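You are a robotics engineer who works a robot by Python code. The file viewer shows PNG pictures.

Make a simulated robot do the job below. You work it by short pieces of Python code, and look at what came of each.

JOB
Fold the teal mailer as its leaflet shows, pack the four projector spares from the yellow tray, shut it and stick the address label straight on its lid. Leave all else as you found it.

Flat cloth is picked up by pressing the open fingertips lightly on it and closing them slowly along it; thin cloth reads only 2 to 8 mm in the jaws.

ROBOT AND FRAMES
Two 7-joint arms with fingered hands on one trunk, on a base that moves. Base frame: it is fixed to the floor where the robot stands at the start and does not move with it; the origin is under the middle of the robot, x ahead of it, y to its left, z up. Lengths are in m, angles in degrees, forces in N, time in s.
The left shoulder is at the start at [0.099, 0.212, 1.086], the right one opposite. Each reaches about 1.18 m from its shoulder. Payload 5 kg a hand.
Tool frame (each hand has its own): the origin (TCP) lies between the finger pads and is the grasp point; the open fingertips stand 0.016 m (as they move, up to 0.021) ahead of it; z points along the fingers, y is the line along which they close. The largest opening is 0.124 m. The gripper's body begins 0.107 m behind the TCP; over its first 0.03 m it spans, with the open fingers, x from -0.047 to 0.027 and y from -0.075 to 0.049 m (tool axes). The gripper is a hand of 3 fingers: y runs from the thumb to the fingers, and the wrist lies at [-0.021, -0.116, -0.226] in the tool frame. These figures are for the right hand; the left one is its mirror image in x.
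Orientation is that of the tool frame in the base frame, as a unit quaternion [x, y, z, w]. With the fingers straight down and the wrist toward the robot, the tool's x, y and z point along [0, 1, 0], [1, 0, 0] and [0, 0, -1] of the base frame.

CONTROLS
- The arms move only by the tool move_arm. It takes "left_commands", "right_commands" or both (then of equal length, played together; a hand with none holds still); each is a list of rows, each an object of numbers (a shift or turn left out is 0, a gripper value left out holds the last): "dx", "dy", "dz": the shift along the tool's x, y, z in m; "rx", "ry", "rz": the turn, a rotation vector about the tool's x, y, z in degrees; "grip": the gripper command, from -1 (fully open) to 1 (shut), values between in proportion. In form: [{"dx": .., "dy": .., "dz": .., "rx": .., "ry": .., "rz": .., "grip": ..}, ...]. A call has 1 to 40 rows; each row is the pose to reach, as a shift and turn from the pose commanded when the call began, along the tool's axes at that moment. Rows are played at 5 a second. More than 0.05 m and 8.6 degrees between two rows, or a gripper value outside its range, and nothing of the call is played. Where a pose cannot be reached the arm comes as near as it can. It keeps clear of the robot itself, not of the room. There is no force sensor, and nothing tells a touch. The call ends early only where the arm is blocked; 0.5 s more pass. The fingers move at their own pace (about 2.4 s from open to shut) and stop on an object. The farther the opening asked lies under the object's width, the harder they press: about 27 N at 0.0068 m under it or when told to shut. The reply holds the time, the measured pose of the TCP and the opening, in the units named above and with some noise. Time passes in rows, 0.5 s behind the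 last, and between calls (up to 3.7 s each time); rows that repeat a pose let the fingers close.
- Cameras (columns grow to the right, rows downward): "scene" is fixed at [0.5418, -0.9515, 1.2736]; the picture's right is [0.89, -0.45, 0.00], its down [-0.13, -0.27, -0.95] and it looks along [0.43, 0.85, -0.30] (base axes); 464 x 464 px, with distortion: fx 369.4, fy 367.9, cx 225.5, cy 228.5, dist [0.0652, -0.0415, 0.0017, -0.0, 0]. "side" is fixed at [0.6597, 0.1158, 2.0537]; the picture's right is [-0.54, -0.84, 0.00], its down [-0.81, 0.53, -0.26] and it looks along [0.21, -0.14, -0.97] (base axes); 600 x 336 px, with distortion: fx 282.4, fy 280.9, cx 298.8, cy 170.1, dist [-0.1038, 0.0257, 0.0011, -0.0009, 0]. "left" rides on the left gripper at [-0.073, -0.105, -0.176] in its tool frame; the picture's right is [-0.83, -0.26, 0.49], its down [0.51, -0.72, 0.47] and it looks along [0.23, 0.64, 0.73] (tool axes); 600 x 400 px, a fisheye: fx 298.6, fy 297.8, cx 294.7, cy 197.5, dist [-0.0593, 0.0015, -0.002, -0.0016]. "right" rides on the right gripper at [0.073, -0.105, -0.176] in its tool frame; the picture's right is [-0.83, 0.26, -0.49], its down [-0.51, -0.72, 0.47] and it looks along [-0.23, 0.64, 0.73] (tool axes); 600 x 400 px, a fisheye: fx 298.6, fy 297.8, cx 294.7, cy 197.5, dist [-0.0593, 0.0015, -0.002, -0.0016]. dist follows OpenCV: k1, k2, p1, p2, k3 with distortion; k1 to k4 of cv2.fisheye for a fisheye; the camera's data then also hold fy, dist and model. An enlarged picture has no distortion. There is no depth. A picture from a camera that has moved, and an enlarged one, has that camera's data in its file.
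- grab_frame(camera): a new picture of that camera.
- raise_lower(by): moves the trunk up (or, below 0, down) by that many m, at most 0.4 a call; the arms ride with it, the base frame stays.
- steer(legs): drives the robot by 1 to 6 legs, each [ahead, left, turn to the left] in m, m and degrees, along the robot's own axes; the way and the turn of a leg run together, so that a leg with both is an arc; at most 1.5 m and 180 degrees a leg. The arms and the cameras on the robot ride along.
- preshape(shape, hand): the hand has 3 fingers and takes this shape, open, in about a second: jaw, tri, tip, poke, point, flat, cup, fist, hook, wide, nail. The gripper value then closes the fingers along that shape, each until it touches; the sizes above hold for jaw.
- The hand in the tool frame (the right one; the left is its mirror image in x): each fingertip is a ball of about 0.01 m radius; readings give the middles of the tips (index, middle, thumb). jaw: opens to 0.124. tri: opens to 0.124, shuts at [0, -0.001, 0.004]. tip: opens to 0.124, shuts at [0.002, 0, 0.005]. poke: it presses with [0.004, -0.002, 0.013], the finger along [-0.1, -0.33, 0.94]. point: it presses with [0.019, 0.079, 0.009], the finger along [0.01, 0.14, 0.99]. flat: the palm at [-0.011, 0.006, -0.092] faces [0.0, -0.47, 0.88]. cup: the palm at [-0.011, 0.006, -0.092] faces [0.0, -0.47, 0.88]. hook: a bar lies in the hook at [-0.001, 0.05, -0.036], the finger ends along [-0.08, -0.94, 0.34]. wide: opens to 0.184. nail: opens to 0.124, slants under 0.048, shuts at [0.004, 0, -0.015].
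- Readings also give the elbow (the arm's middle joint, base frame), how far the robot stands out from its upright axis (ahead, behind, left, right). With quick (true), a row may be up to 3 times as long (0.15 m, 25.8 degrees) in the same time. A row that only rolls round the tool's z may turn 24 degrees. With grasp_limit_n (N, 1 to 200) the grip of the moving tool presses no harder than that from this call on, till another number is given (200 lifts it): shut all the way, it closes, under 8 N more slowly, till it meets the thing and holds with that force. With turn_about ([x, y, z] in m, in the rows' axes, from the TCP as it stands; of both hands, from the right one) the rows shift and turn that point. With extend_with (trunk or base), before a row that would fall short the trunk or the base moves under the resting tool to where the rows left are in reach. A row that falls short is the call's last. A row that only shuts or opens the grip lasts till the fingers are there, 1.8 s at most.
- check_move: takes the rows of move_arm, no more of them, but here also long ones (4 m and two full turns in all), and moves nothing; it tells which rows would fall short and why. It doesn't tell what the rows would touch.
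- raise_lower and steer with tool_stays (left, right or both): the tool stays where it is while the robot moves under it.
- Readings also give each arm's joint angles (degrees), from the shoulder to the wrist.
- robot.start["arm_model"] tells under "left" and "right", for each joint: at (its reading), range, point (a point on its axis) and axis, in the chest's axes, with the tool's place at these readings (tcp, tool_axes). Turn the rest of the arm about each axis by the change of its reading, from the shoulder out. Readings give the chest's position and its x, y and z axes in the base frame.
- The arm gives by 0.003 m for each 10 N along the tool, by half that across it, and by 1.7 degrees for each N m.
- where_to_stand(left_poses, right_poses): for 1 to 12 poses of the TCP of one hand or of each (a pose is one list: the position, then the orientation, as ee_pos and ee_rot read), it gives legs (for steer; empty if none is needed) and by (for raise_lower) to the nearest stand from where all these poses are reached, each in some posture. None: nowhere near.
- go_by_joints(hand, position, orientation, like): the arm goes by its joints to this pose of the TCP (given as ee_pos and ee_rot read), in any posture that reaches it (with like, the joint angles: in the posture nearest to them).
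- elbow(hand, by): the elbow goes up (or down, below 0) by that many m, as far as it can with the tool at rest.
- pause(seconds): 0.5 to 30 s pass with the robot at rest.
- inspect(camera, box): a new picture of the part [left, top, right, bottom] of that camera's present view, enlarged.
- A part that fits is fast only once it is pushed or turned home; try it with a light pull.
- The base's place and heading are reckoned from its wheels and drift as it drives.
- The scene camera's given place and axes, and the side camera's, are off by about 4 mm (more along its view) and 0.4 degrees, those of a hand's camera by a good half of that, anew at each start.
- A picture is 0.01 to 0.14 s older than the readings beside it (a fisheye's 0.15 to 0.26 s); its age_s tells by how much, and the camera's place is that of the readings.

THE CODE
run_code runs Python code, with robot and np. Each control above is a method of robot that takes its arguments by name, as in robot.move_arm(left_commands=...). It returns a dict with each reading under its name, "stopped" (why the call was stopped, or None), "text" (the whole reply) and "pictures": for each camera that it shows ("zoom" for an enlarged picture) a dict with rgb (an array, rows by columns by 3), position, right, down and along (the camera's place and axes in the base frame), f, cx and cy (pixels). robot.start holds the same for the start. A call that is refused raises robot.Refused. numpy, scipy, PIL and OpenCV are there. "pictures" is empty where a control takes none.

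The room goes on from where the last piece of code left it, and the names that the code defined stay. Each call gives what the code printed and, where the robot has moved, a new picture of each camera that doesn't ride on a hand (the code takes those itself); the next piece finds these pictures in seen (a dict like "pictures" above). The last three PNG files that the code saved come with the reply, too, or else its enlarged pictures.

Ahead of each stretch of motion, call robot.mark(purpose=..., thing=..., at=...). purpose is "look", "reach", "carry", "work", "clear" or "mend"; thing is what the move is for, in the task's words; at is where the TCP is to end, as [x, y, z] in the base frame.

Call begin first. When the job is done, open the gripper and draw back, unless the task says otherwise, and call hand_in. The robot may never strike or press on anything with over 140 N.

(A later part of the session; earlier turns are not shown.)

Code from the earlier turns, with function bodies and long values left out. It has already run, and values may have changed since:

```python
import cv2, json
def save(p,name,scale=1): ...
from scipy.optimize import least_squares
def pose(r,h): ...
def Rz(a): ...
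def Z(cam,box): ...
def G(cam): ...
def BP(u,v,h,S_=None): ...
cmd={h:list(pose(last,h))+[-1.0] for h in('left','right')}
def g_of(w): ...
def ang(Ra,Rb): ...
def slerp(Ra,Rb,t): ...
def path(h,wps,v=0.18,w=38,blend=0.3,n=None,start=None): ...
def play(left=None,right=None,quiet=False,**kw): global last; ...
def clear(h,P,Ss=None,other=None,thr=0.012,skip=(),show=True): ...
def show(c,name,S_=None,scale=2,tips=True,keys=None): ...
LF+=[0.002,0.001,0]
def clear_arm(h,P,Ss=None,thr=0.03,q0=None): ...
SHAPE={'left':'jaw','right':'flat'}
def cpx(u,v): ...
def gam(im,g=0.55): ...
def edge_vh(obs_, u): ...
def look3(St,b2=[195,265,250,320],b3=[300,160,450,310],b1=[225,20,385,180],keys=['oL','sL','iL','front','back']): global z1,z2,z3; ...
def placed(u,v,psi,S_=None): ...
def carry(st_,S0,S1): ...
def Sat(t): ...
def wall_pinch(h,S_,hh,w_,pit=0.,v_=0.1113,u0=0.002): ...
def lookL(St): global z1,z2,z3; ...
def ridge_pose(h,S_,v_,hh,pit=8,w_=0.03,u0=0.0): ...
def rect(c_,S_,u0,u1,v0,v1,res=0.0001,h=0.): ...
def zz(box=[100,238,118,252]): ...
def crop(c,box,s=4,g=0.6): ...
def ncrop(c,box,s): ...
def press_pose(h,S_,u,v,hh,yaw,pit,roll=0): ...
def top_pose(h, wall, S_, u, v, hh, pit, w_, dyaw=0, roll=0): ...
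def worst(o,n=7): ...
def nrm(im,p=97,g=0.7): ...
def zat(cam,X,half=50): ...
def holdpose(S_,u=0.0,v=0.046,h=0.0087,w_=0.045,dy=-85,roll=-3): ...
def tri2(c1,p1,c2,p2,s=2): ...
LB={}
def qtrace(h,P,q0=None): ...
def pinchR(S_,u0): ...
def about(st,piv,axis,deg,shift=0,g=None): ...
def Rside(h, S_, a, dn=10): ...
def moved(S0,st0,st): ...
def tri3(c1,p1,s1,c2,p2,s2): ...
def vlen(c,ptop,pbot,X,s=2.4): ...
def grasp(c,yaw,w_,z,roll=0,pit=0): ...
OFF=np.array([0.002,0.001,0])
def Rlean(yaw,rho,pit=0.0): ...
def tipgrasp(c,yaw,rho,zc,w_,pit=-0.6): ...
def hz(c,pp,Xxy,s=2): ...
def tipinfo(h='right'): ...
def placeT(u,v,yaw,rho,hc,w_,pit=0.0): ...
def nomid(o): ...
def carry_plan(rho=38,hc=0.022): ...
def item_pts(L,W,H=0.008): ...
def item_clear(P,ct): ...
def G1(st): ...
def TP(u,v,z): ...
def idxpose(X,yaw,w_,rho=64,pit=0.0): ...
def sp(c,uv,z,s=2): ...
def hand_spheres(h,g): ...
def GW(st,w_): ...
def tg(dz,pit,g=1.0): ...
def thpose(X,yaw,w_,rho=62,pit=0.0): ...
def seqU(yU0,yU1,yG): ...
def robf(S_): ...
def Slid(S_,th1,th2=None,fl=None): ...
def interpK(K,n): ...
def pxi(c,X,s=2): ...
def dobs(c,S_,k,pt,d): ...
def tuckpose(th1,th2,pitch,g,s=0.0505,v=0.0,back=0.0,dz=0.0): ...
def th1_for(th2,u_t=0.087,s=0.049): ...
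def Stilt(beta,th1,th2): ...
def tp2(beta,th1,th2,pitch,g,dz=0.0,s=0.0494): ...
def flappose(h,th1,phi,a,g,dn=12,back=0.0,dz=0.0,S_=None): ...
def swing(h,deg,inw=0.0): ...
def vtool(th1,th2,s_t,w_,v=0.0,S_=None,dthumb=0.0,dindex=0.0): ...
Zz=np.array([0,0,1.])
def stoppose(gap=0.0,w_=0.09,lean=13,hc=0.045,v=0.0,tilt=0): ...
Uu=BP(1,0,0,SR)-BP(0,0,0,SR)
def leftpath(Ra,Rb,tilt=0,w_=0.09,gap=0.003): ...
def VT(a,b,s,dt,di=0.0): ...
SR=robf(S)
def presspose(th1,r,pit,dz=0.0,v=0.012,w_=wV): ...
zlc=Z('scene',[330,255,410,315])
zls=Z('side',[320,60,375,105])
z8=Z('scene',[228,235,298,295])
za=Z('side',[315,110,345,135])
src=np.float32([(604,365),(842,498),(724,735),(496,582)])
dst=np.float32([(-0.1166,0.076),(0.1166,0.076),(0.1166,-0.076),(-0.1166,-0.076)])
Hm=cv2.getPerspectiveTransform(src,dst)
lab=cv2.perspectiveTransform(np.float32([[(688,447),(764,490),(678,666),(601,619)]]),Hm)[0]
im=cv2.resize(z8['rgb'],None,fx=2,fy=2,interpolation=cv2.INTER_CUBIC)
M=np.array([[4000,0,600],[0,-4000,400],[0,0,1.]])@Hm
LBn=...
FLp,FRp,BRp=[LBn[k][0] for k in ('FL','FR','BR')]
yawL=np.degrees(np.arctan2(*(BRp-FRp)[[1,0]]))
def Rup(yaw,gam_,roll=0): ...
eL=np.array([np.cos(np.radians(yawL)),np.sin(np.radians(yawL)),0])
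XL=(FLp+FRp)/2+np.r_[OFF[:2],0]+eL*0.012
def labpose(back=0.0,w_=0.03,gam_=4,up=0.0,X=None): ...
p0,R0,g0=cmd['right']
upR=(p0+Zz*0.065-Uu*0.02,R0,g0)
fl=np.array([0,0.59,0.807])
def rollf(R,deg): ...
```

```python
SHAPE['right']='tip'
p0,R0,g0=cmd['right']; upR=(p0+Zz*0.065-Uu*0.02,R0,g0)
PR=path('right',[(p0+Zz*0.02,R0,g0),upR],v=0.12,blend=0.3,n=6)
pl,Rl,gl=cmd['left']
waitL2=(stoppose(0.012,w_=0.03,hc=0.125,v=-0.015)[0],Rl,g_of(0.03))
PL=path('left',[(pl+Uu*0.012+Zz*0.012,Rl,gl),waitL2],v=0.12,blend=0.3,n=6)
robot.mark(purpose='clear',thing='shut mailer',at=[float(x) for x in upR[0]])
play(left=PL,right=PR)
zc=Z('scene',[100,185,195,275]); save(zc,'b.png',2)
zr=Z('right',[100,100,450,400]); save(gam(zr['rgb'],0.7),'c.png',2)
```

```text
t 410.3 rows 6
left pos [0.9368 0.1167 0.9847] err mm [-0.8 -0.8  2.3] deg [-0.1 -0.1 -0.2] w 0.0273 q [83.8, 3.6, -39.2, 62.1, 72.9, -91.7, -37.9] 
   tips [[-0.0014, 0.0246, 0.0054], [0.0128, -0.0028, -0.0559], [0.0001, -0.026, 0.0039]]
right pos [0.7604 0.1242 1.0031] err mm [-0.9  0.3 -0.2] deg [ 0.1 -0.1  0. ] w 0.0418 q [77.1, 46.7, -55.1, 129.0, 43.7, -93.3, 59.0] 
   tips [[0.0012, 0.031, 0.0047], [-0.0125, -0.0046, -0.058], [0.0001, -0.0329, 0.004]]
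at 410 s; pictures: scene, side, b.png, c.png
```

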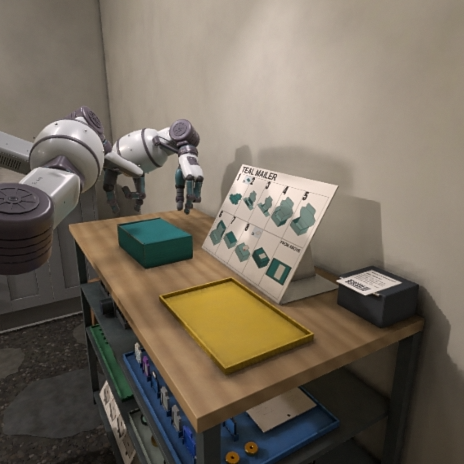

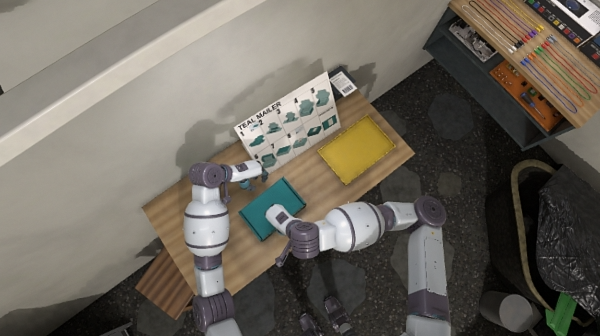

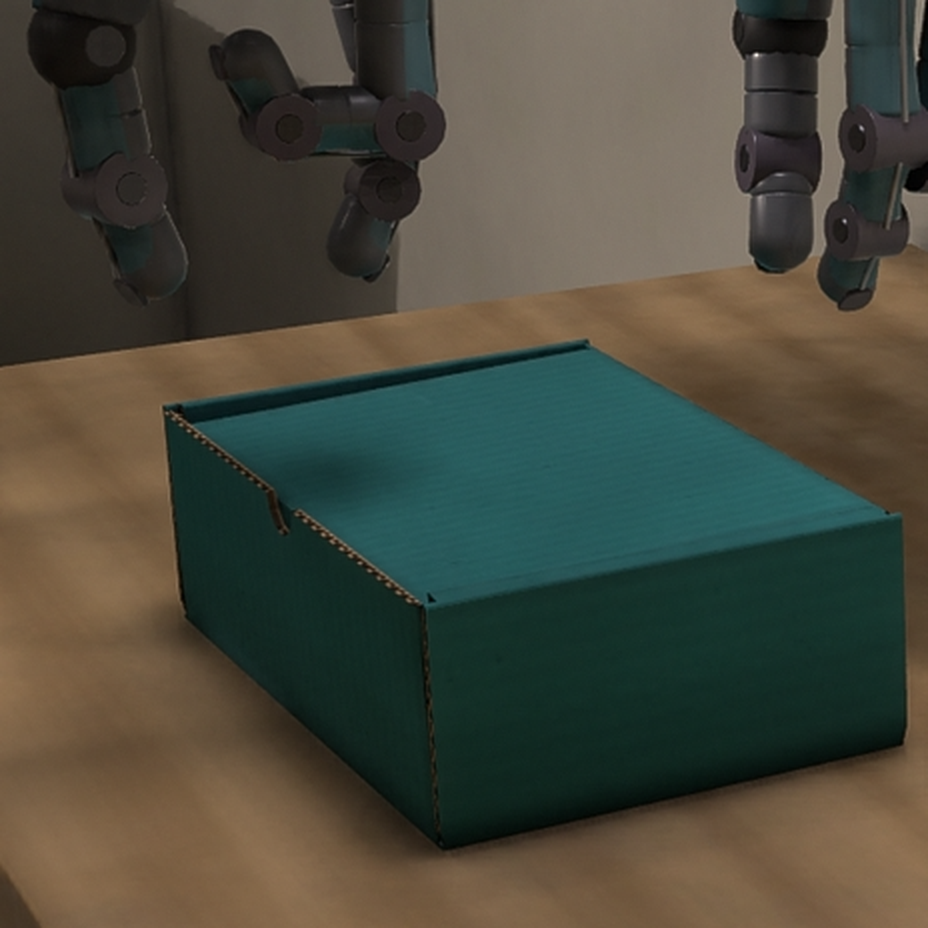

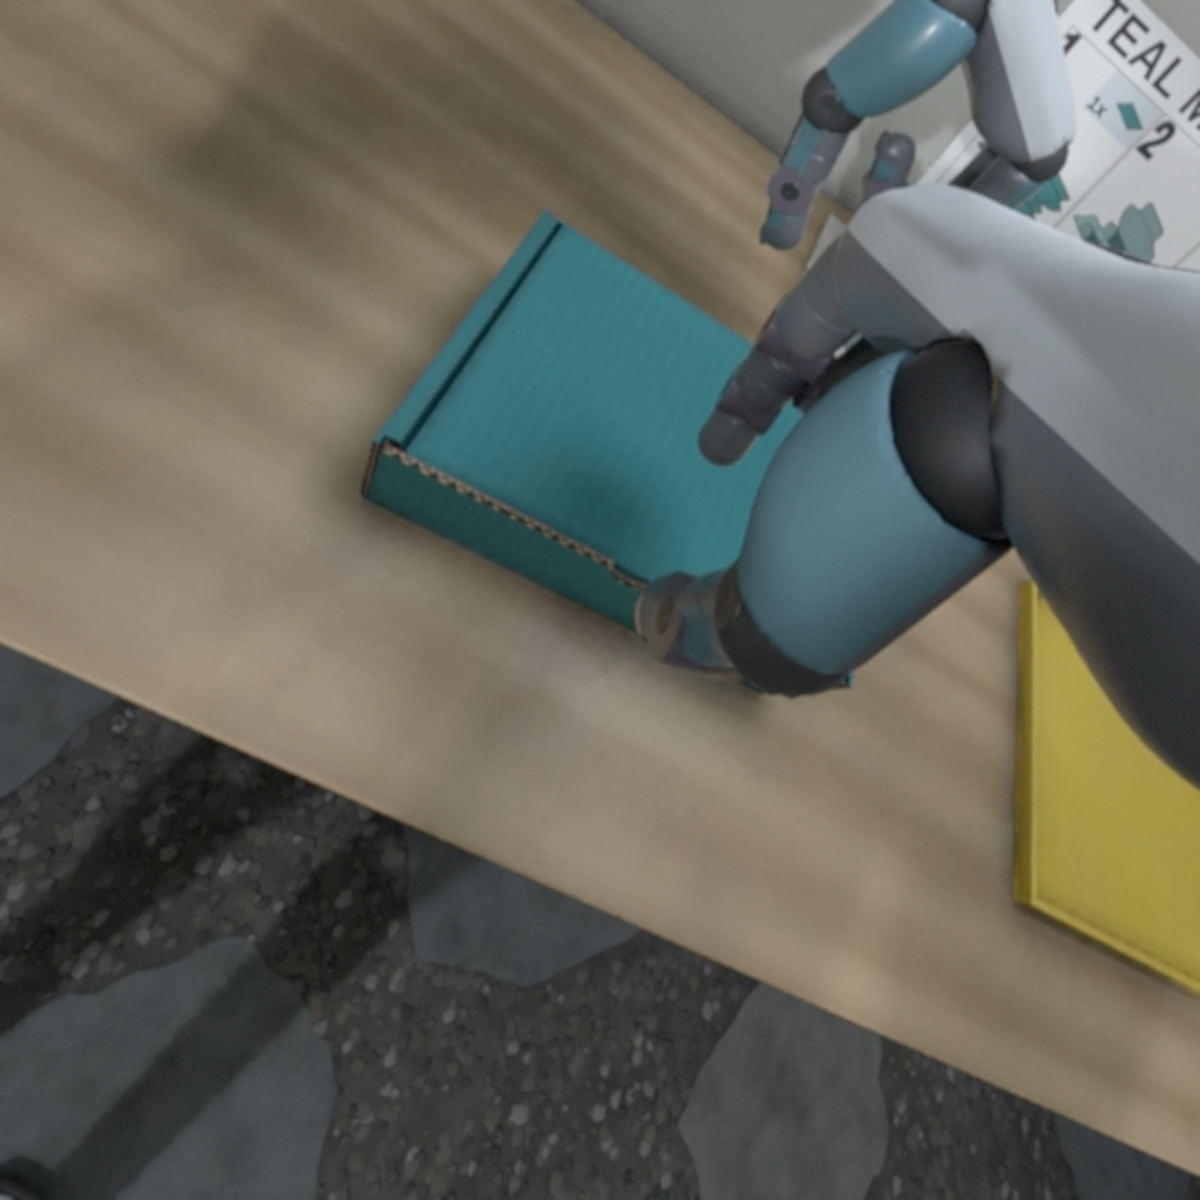

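```python
zc_ref=zc
robot.mark(purpose='reach',thing='address label',at=[float(x) for x in labpose(gam_=10)[0]])
last=robot.preshape(shape='jaw',hand='right'); SHAPE['right']='jaw'; cmd['right'][2]=-1.0
R0=cmd['right'][1]; GL=10; wLb=0.024
Rm=rollf(R0,90)
m1=(np.array([0.82,-0.10,1.04]),slerp(Rm,rollf(labpose(gam_=GL)[1],-90),0.5),g_of(0.05))
m2=(np.array([0.95,-0.40,1.0]),rollf(labpose(gam_=14)[1],-18),g_of(wLb))
P=path('right',[m1,m2,labpose(0.06,wLb,GL,0.0),labpose(0.03,wLb,GL,-0.005)],v=0.22,w=42,blend=0.4)
print(len(P),worst(clear('right',P+[labpose(0,wLb,GL)],Slid(SR,90,90),other=[cmd['left']],thr=0.05,show=False),10)); clear_arm('right',P,Slid(SR,90,90))
Q,E=qtrace('right',P+[labpose(0,wLb,GL)]); print(np.round(Q[-1]),E.max())
play(right=P); TR=tipinfo('right'); print(XL)
zr=Z('right',[200,170,420,340]); show(zr,'c.png',None,2)
zlc=Z('scene',[310,245,410,320]); save(zlc,'a.png',2)
zc=Z('scene',[100,185,195,275]); save(zc,'b.png',2)
```

```text
25 tray/mid1 12@23, tray/mid2 16@23, table/mid1 20@25, table/mid2 20@25, tray/idx1 21@23, tray/idx2 24@23, tray/palm 27@25, table/idx1 29@25, table/idx2 29@25, table/mid3 38@25
right arm: 
[ 68.  44. -14.  51.  58. -57. 155.] 7.376076955524501e-06
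t 416.8 rows 25
right pos [ 1.0605 -0.46    0.9295] err mm [-1.5 -2.2  2. ] deg [0.1 0.2 0. ] w 0.0235 q [62.9, 48.1, -15.8, 58.2, 61.3, -56.3, 158.9] 
   tips [[0.0084, 0.0216, 0.0053], [-0.0165, 0.0223, 0.0054], [0.0001, -0.0229, 0.0035]]
tips [ 1.0624 -0.4683  0.9073] [ 1.068  -0.4597  0.9514] dist 0.0453
[ 1.0954 -0.4537  0.9271]
at 417 s; pictures: scene, side, c.png, a.png, b.png
```

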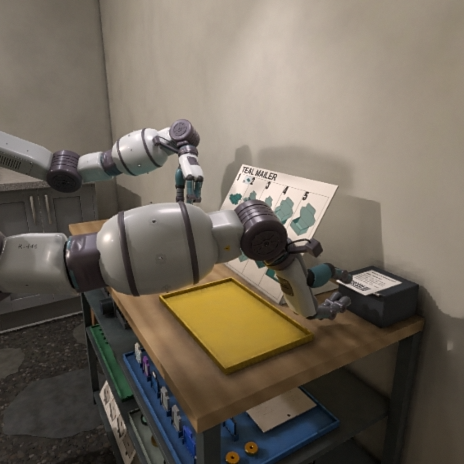

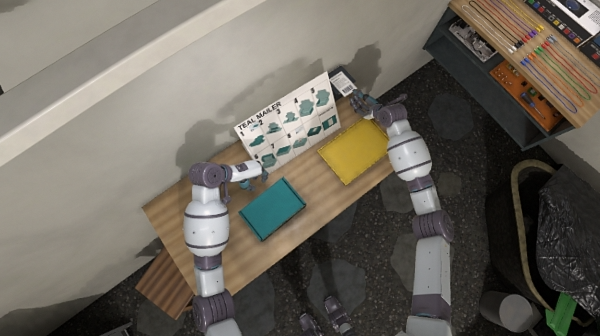

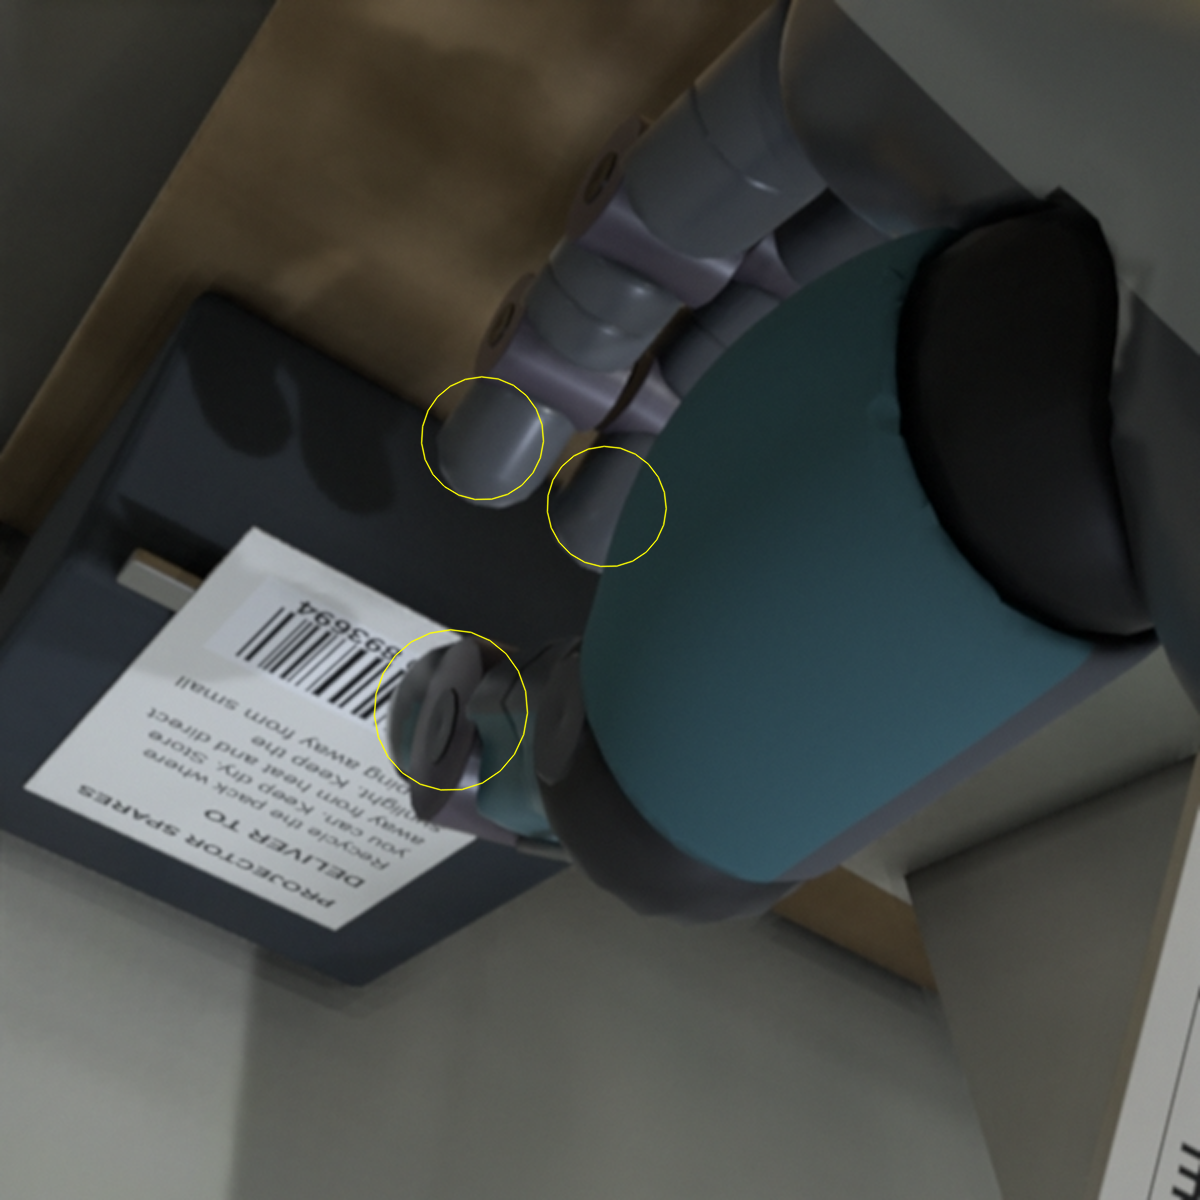

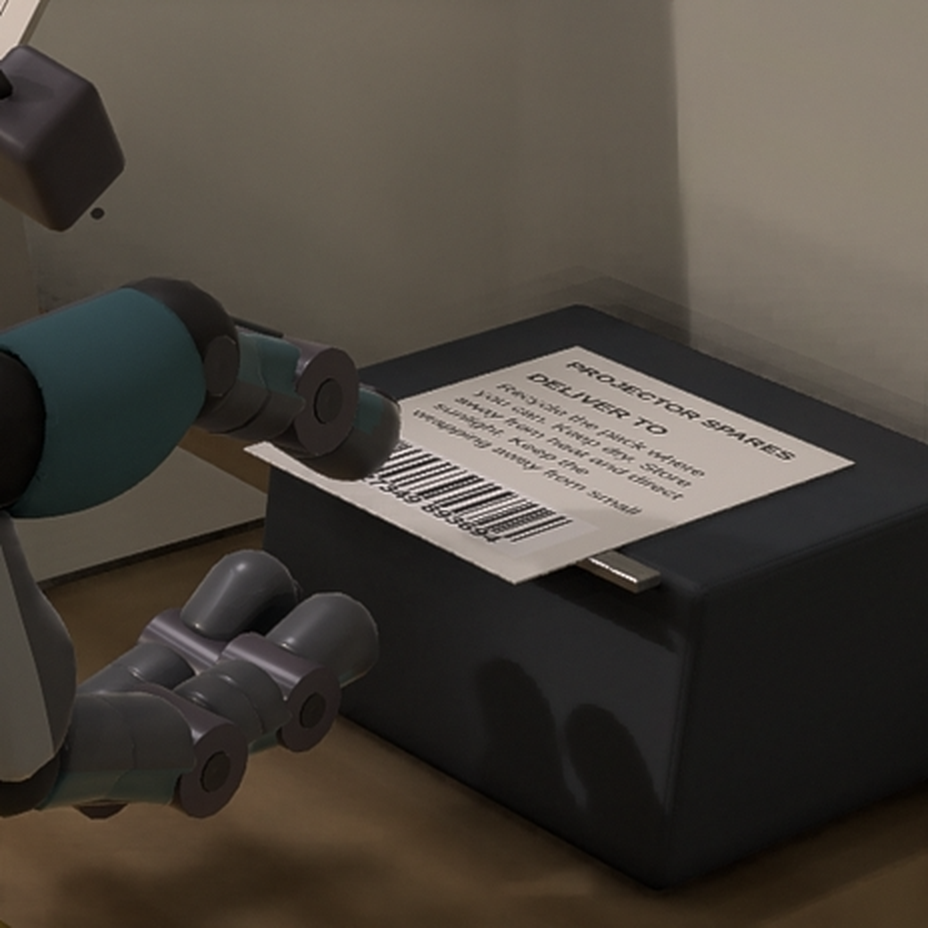

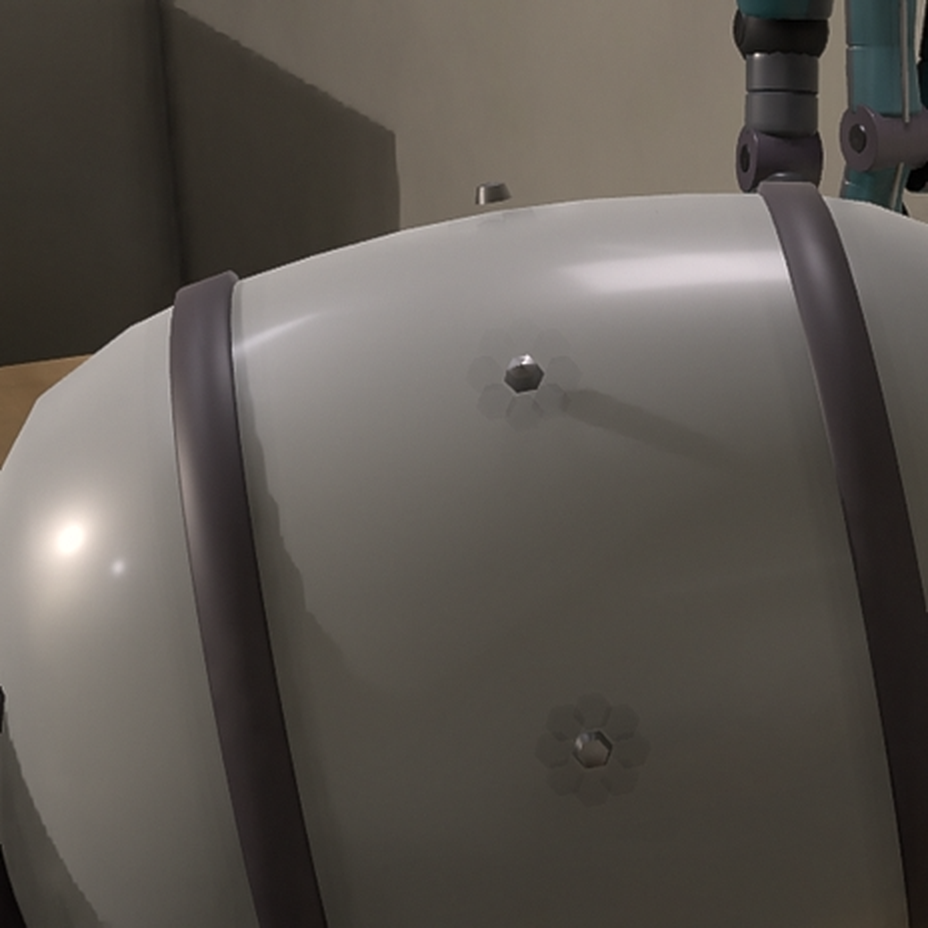

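```python
print([np.round(pxi(zlc,t_)) for t_ in TR])
show(zlc,'a.png',None,2)
LL,LW=0.1137,0.0761
def labcorn(x):
    R=cv2.Rodrigues(np.array(x[3:6]))[0]; return {k:np.array(x[:3])+R@np.array([a*LL,b*LW/2,0]) for k,(a,b) in {'FL':(0,1),'FR':(0,-1),'BL':(1,1),'BR':(1,-1)}.items()}
def labfit(obs,x0,free=range(6)):
    free=list(free)
    def full(z): x=np.array(x0,float); x[free]=z; return x
    f=lambda z: np.concatenate([(pxi(c,labcorn(full(z))[k])-np.array(uv))/2/c['f']*np.linalg.norm(labcorn(full(z))[k]-c['position'])*1000 for c,k,uv in obs])
    s=least_squares(f,np.array(x0,float)[free],x_scale=0.01); print('res',np.round(s.fun,1)); return full(s.x)
x0=np.r_[(FLp+FRp)/2,0,0,np.radians(yawL)]
xh=labfit([(zr,'FR',(252,526)),(zr,'BR',(22,788)),(zr,'BL',(335,931))],x0,[0,1,2,5]); print(xh[:3],np.degrees(xh[5]),x0[:3])
```

```text
[array([341., 638.]), array([254., 594.]), array([352., 431.])]
res [-0.1  0.2 -0.1 -0.3  0.1  0.2]
[ 1.0834 -0.4542  0.9282] 3.5391581994087122 [ 1.0814 -0.4555  0.9271]
at 417 s; pictures: a.png
```

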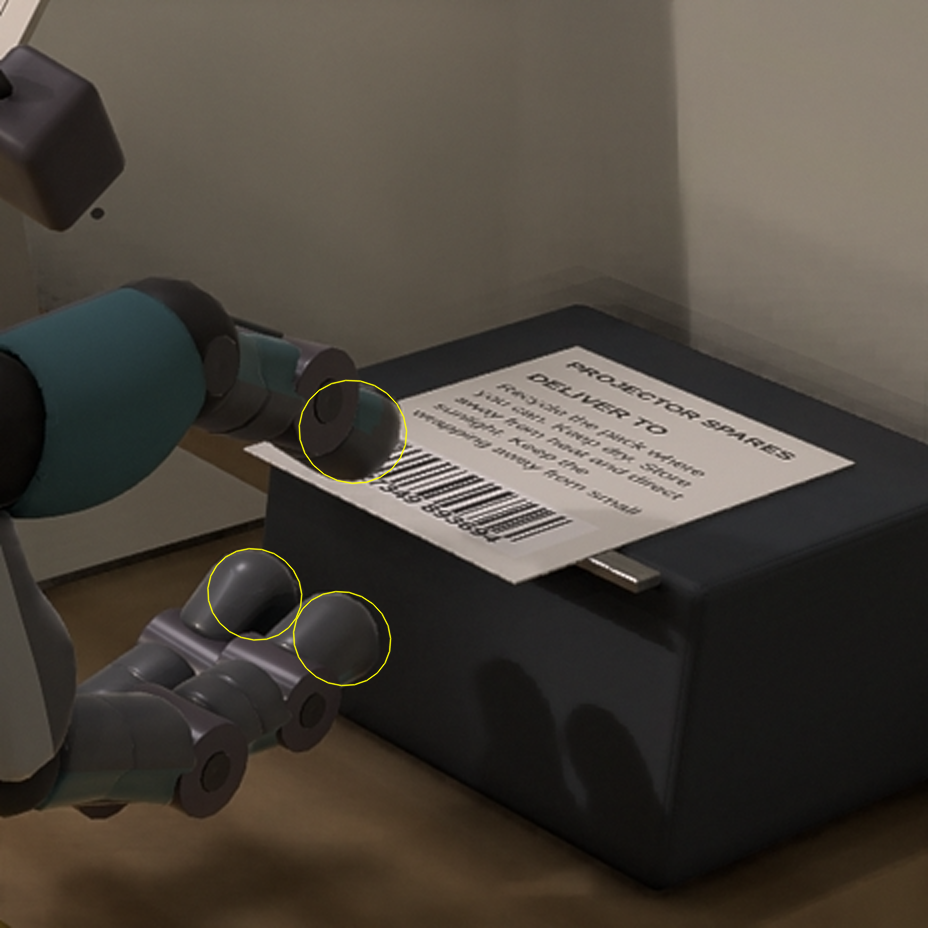

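```python
XL=np.array([1.0834,-0.4542,0.9278])+eL*0.013+np.array([0.001,0.001,-0.0013])
gl_=labpose(0,wLb,GL)
P=path('right',[gl_],v=0.06,n=4)
play(right=P,grasp_limit_n=6); TR=tipinfo('right')
print(pose(last,'right')[0]+pose(last,'right')[1]@np.array([-0.002,0,0.004]))
play(right=[G1(gl_)],grasp_limit_n=6); TR=tipinfo('right')
zr=Z('right',[200,170,420,340]); save(zr,'c.png',2)
zlc=Z('scene',[325,250,415,320]); save(zlc,'a.png',2)
```

```text
t 418.2 rows 4
right pos [ 1.0931 -0.455   0.9274] err mm [-0.4 -0.4  0.7] deg [ 0.  0. -0.] w 0.0234 q [69.0, 45.2, -18.6, 51.0, 60.5, -55.3, 156.2] 
   tips [[0.0084, 0.0216, 0.0053], [-0.0165, 0.0223, 0.0054], [0.0001, -0.0229, 0.0035]]
tips [ 1.0951 -0.4633  0.9052] [ 1.1005 -0.4547  0.9493] dist 0.0453
[ 1.0969 -0.4528  0.9267]
t 419.7 rows 1
right pos [ 1.0932 -0.4549  0.9274] err mm [-0.3 -0.3  0.7] deg [-0.   0.1  0.2] w 0.0005 q [69.0, 45.1, -18.6, 51.1, 60.5, -55.3, 156.2] 
   tips [[0.0071, 0.0062, 0.0036], [-0.0158, 0.0071, 0.0034], [0.0007, -0.0113, 0.0034]]
tips [ 1.0961 -0.4618  0.9207] [ 1.0986 -0.4553  0.9379] dist 0.0186
at 420 s; pictures: scene, side, c.png, a.png
```

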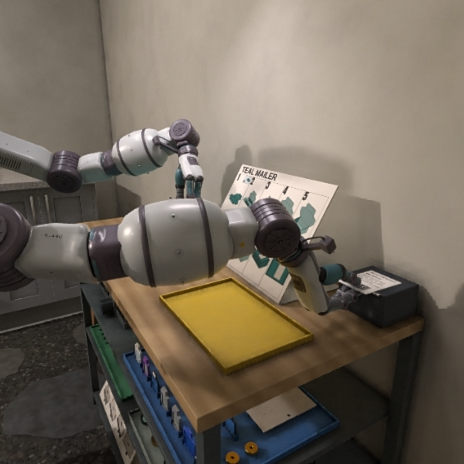

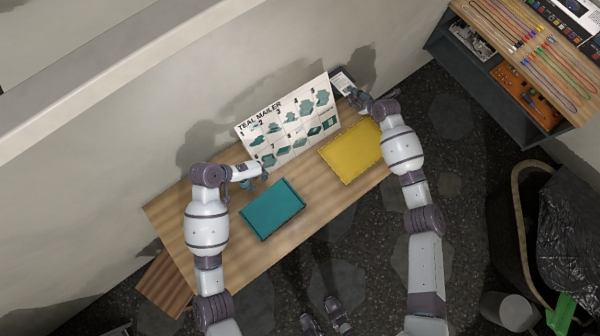

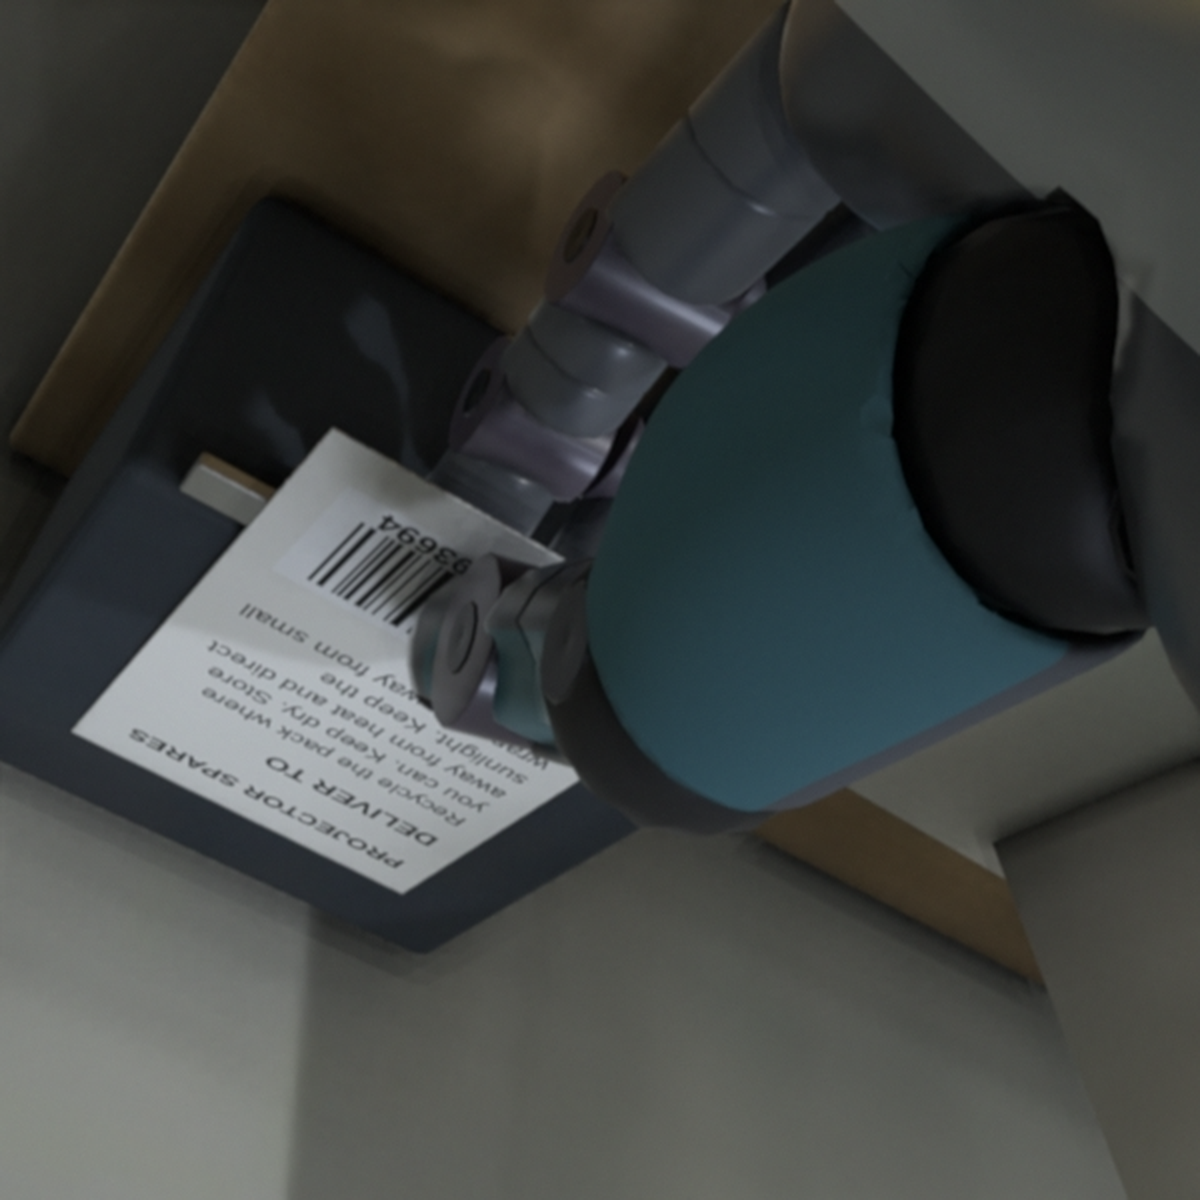

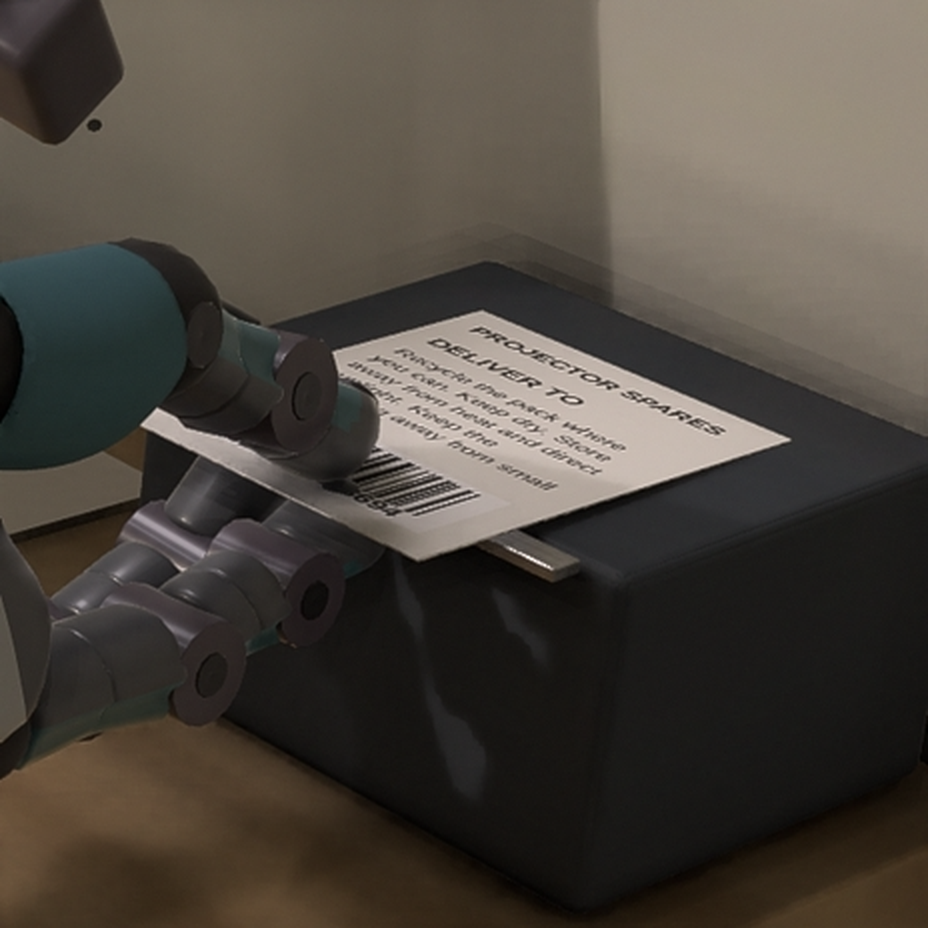

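```python
robot.mark(purpose='carry',thing='address label',at=[float(x) for x in BP(-0.047,-0.021,0.108,SR)])
p0,R0,_=cmd['right']
P=path('right',[(p0+Zz*0.036-eL*0.04,R0,1.0)],v=0.06,n=6)
play(right=P); TR=tipinfo('right')
zr=Z('right',[200,170,420,340]); save(zr,'c.png',2)
zlc=Z('scene',[310,235,410,315]); save(zlc,'a.png',2)
```

```text
t 421.3 rows 6
right pos [ 1.0531 -0.4558  0.9628] err mm [-0.5  1.3  0.1] deg [-0.   0.1  0. ] w 0.0001 q [62.7, 50.5, -15.8, 62.8, 61.3, -58.8, 162.4] 
   tips [[0.0071, 0.0062, 0.0036], [-0.0158, 0.0071, 0.0034], [-0.0004, -0.0101, 0.0037]]
tips [ 1.056  -0.4627  0.9561] [ 1.0585 -0.4551  0.9721] dist 0.0179
at 421 s; pictures: scene, side, c.png, a.png
```

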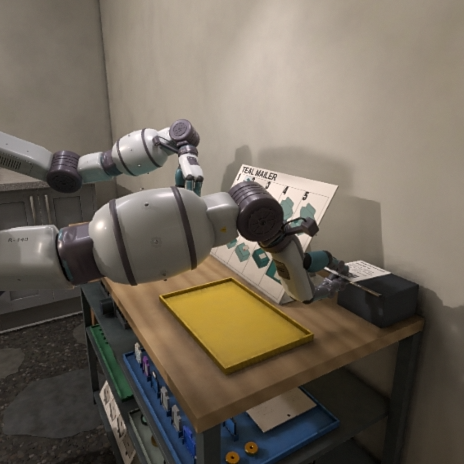

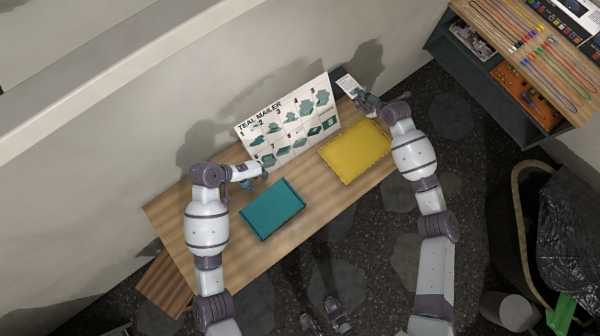

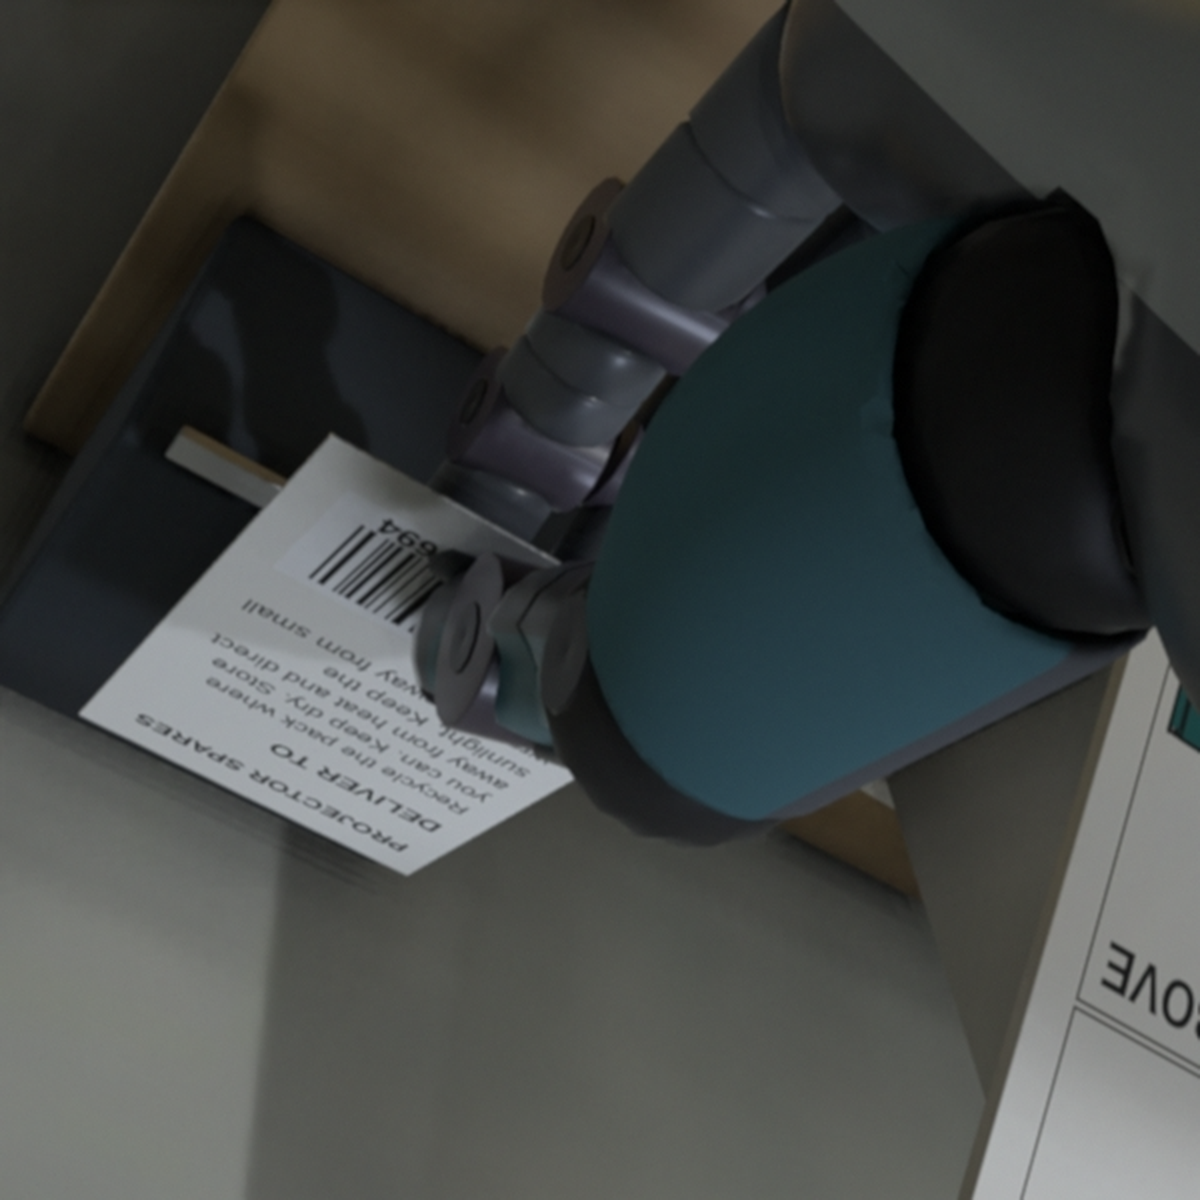

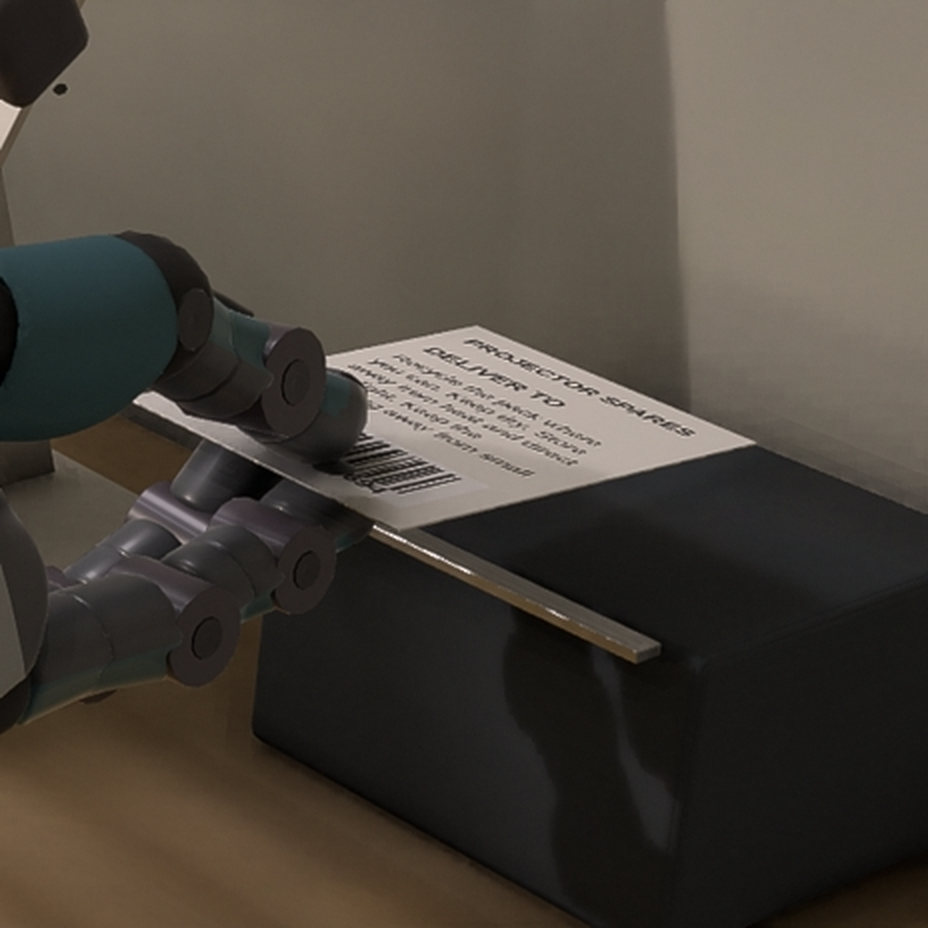

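```python
import inspect as _ins
cs=G('scene'); cd=G('side'); cr=G('right')
save(cs,'a.png',2); save(cd,'b.png',2); save(cr,'c.png',2)
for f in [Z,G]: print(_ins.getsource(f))
print(LL,LW)
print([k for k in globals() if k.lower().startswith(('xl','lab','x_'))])
```

```text
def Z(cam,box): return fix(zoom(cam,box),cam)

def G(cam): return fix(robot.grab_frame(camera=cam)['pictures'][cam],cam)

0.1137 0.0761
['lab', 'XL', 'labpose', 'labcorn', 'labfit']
at 421 s; pictures: a.png, b.png, c.png
```

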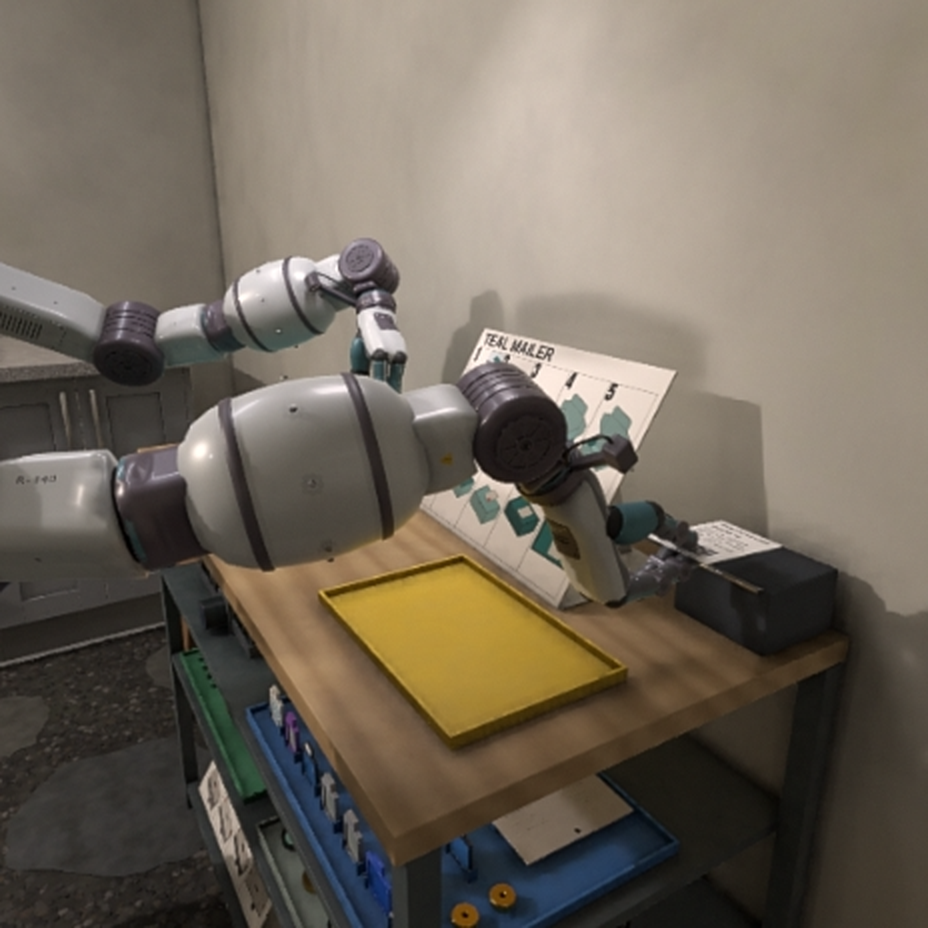

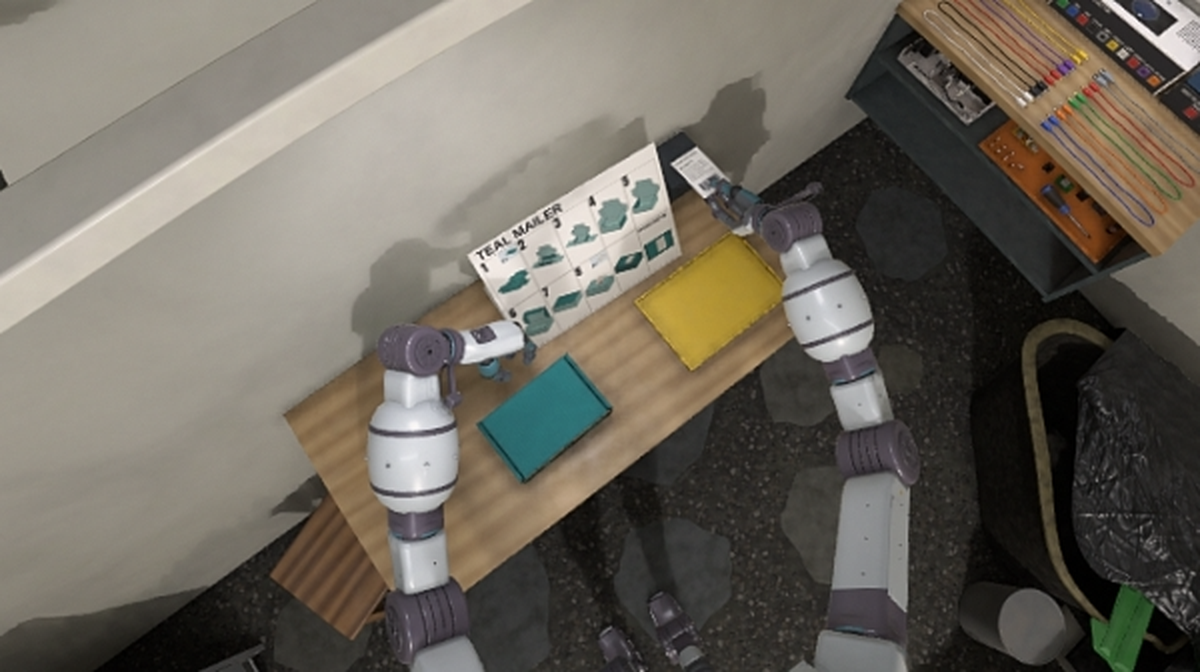

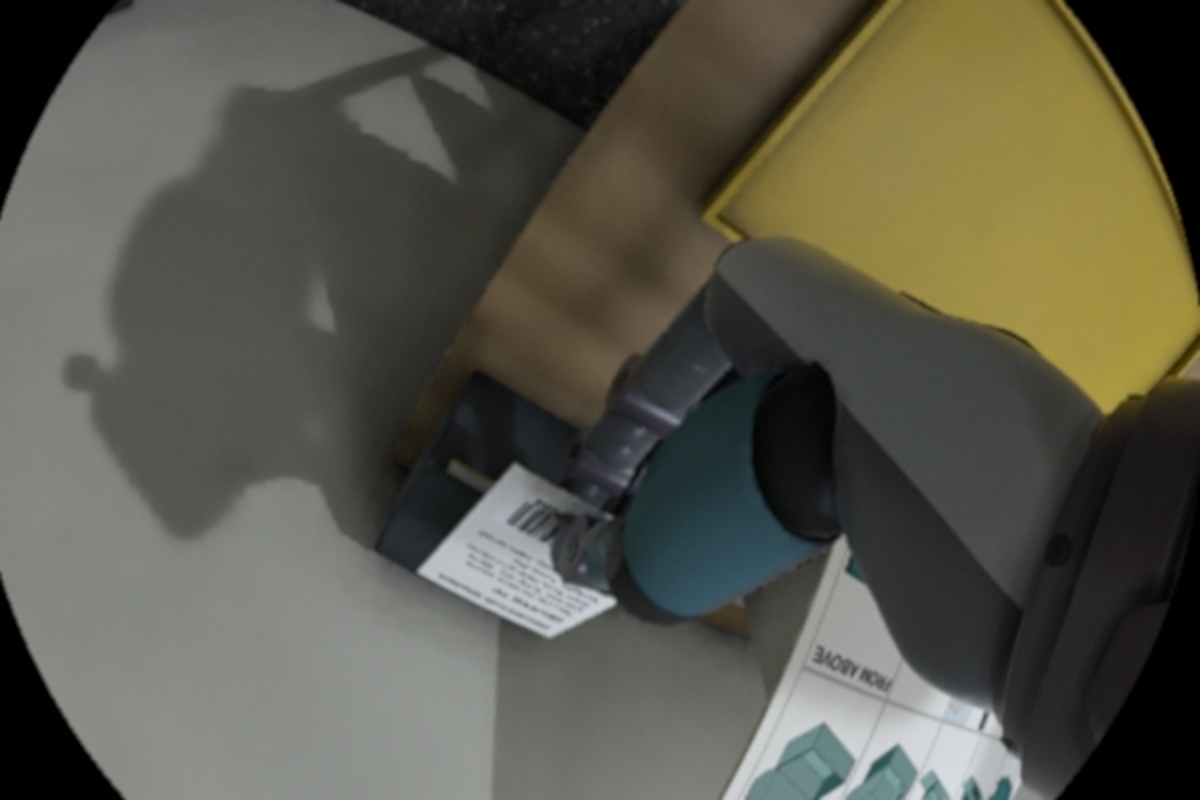

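```python
zb=Z('side',[225,165,315,255]); save(zb,'a.png',2)
zl=Z('side',[305,100,345,140]); save(zl,'b.png',2)
zr2=Z('right',[200,170,420,340]); save(zr2,'c.png',2)
print(zb['rgb'].shape,zl['rgb'].shape,zr2['rgb'].shape)
```

```text
(332, 600, 3) (332, 600, 3) (600, 600, 3)
at 421 s; pictures: a.png, b.png, c.png
```

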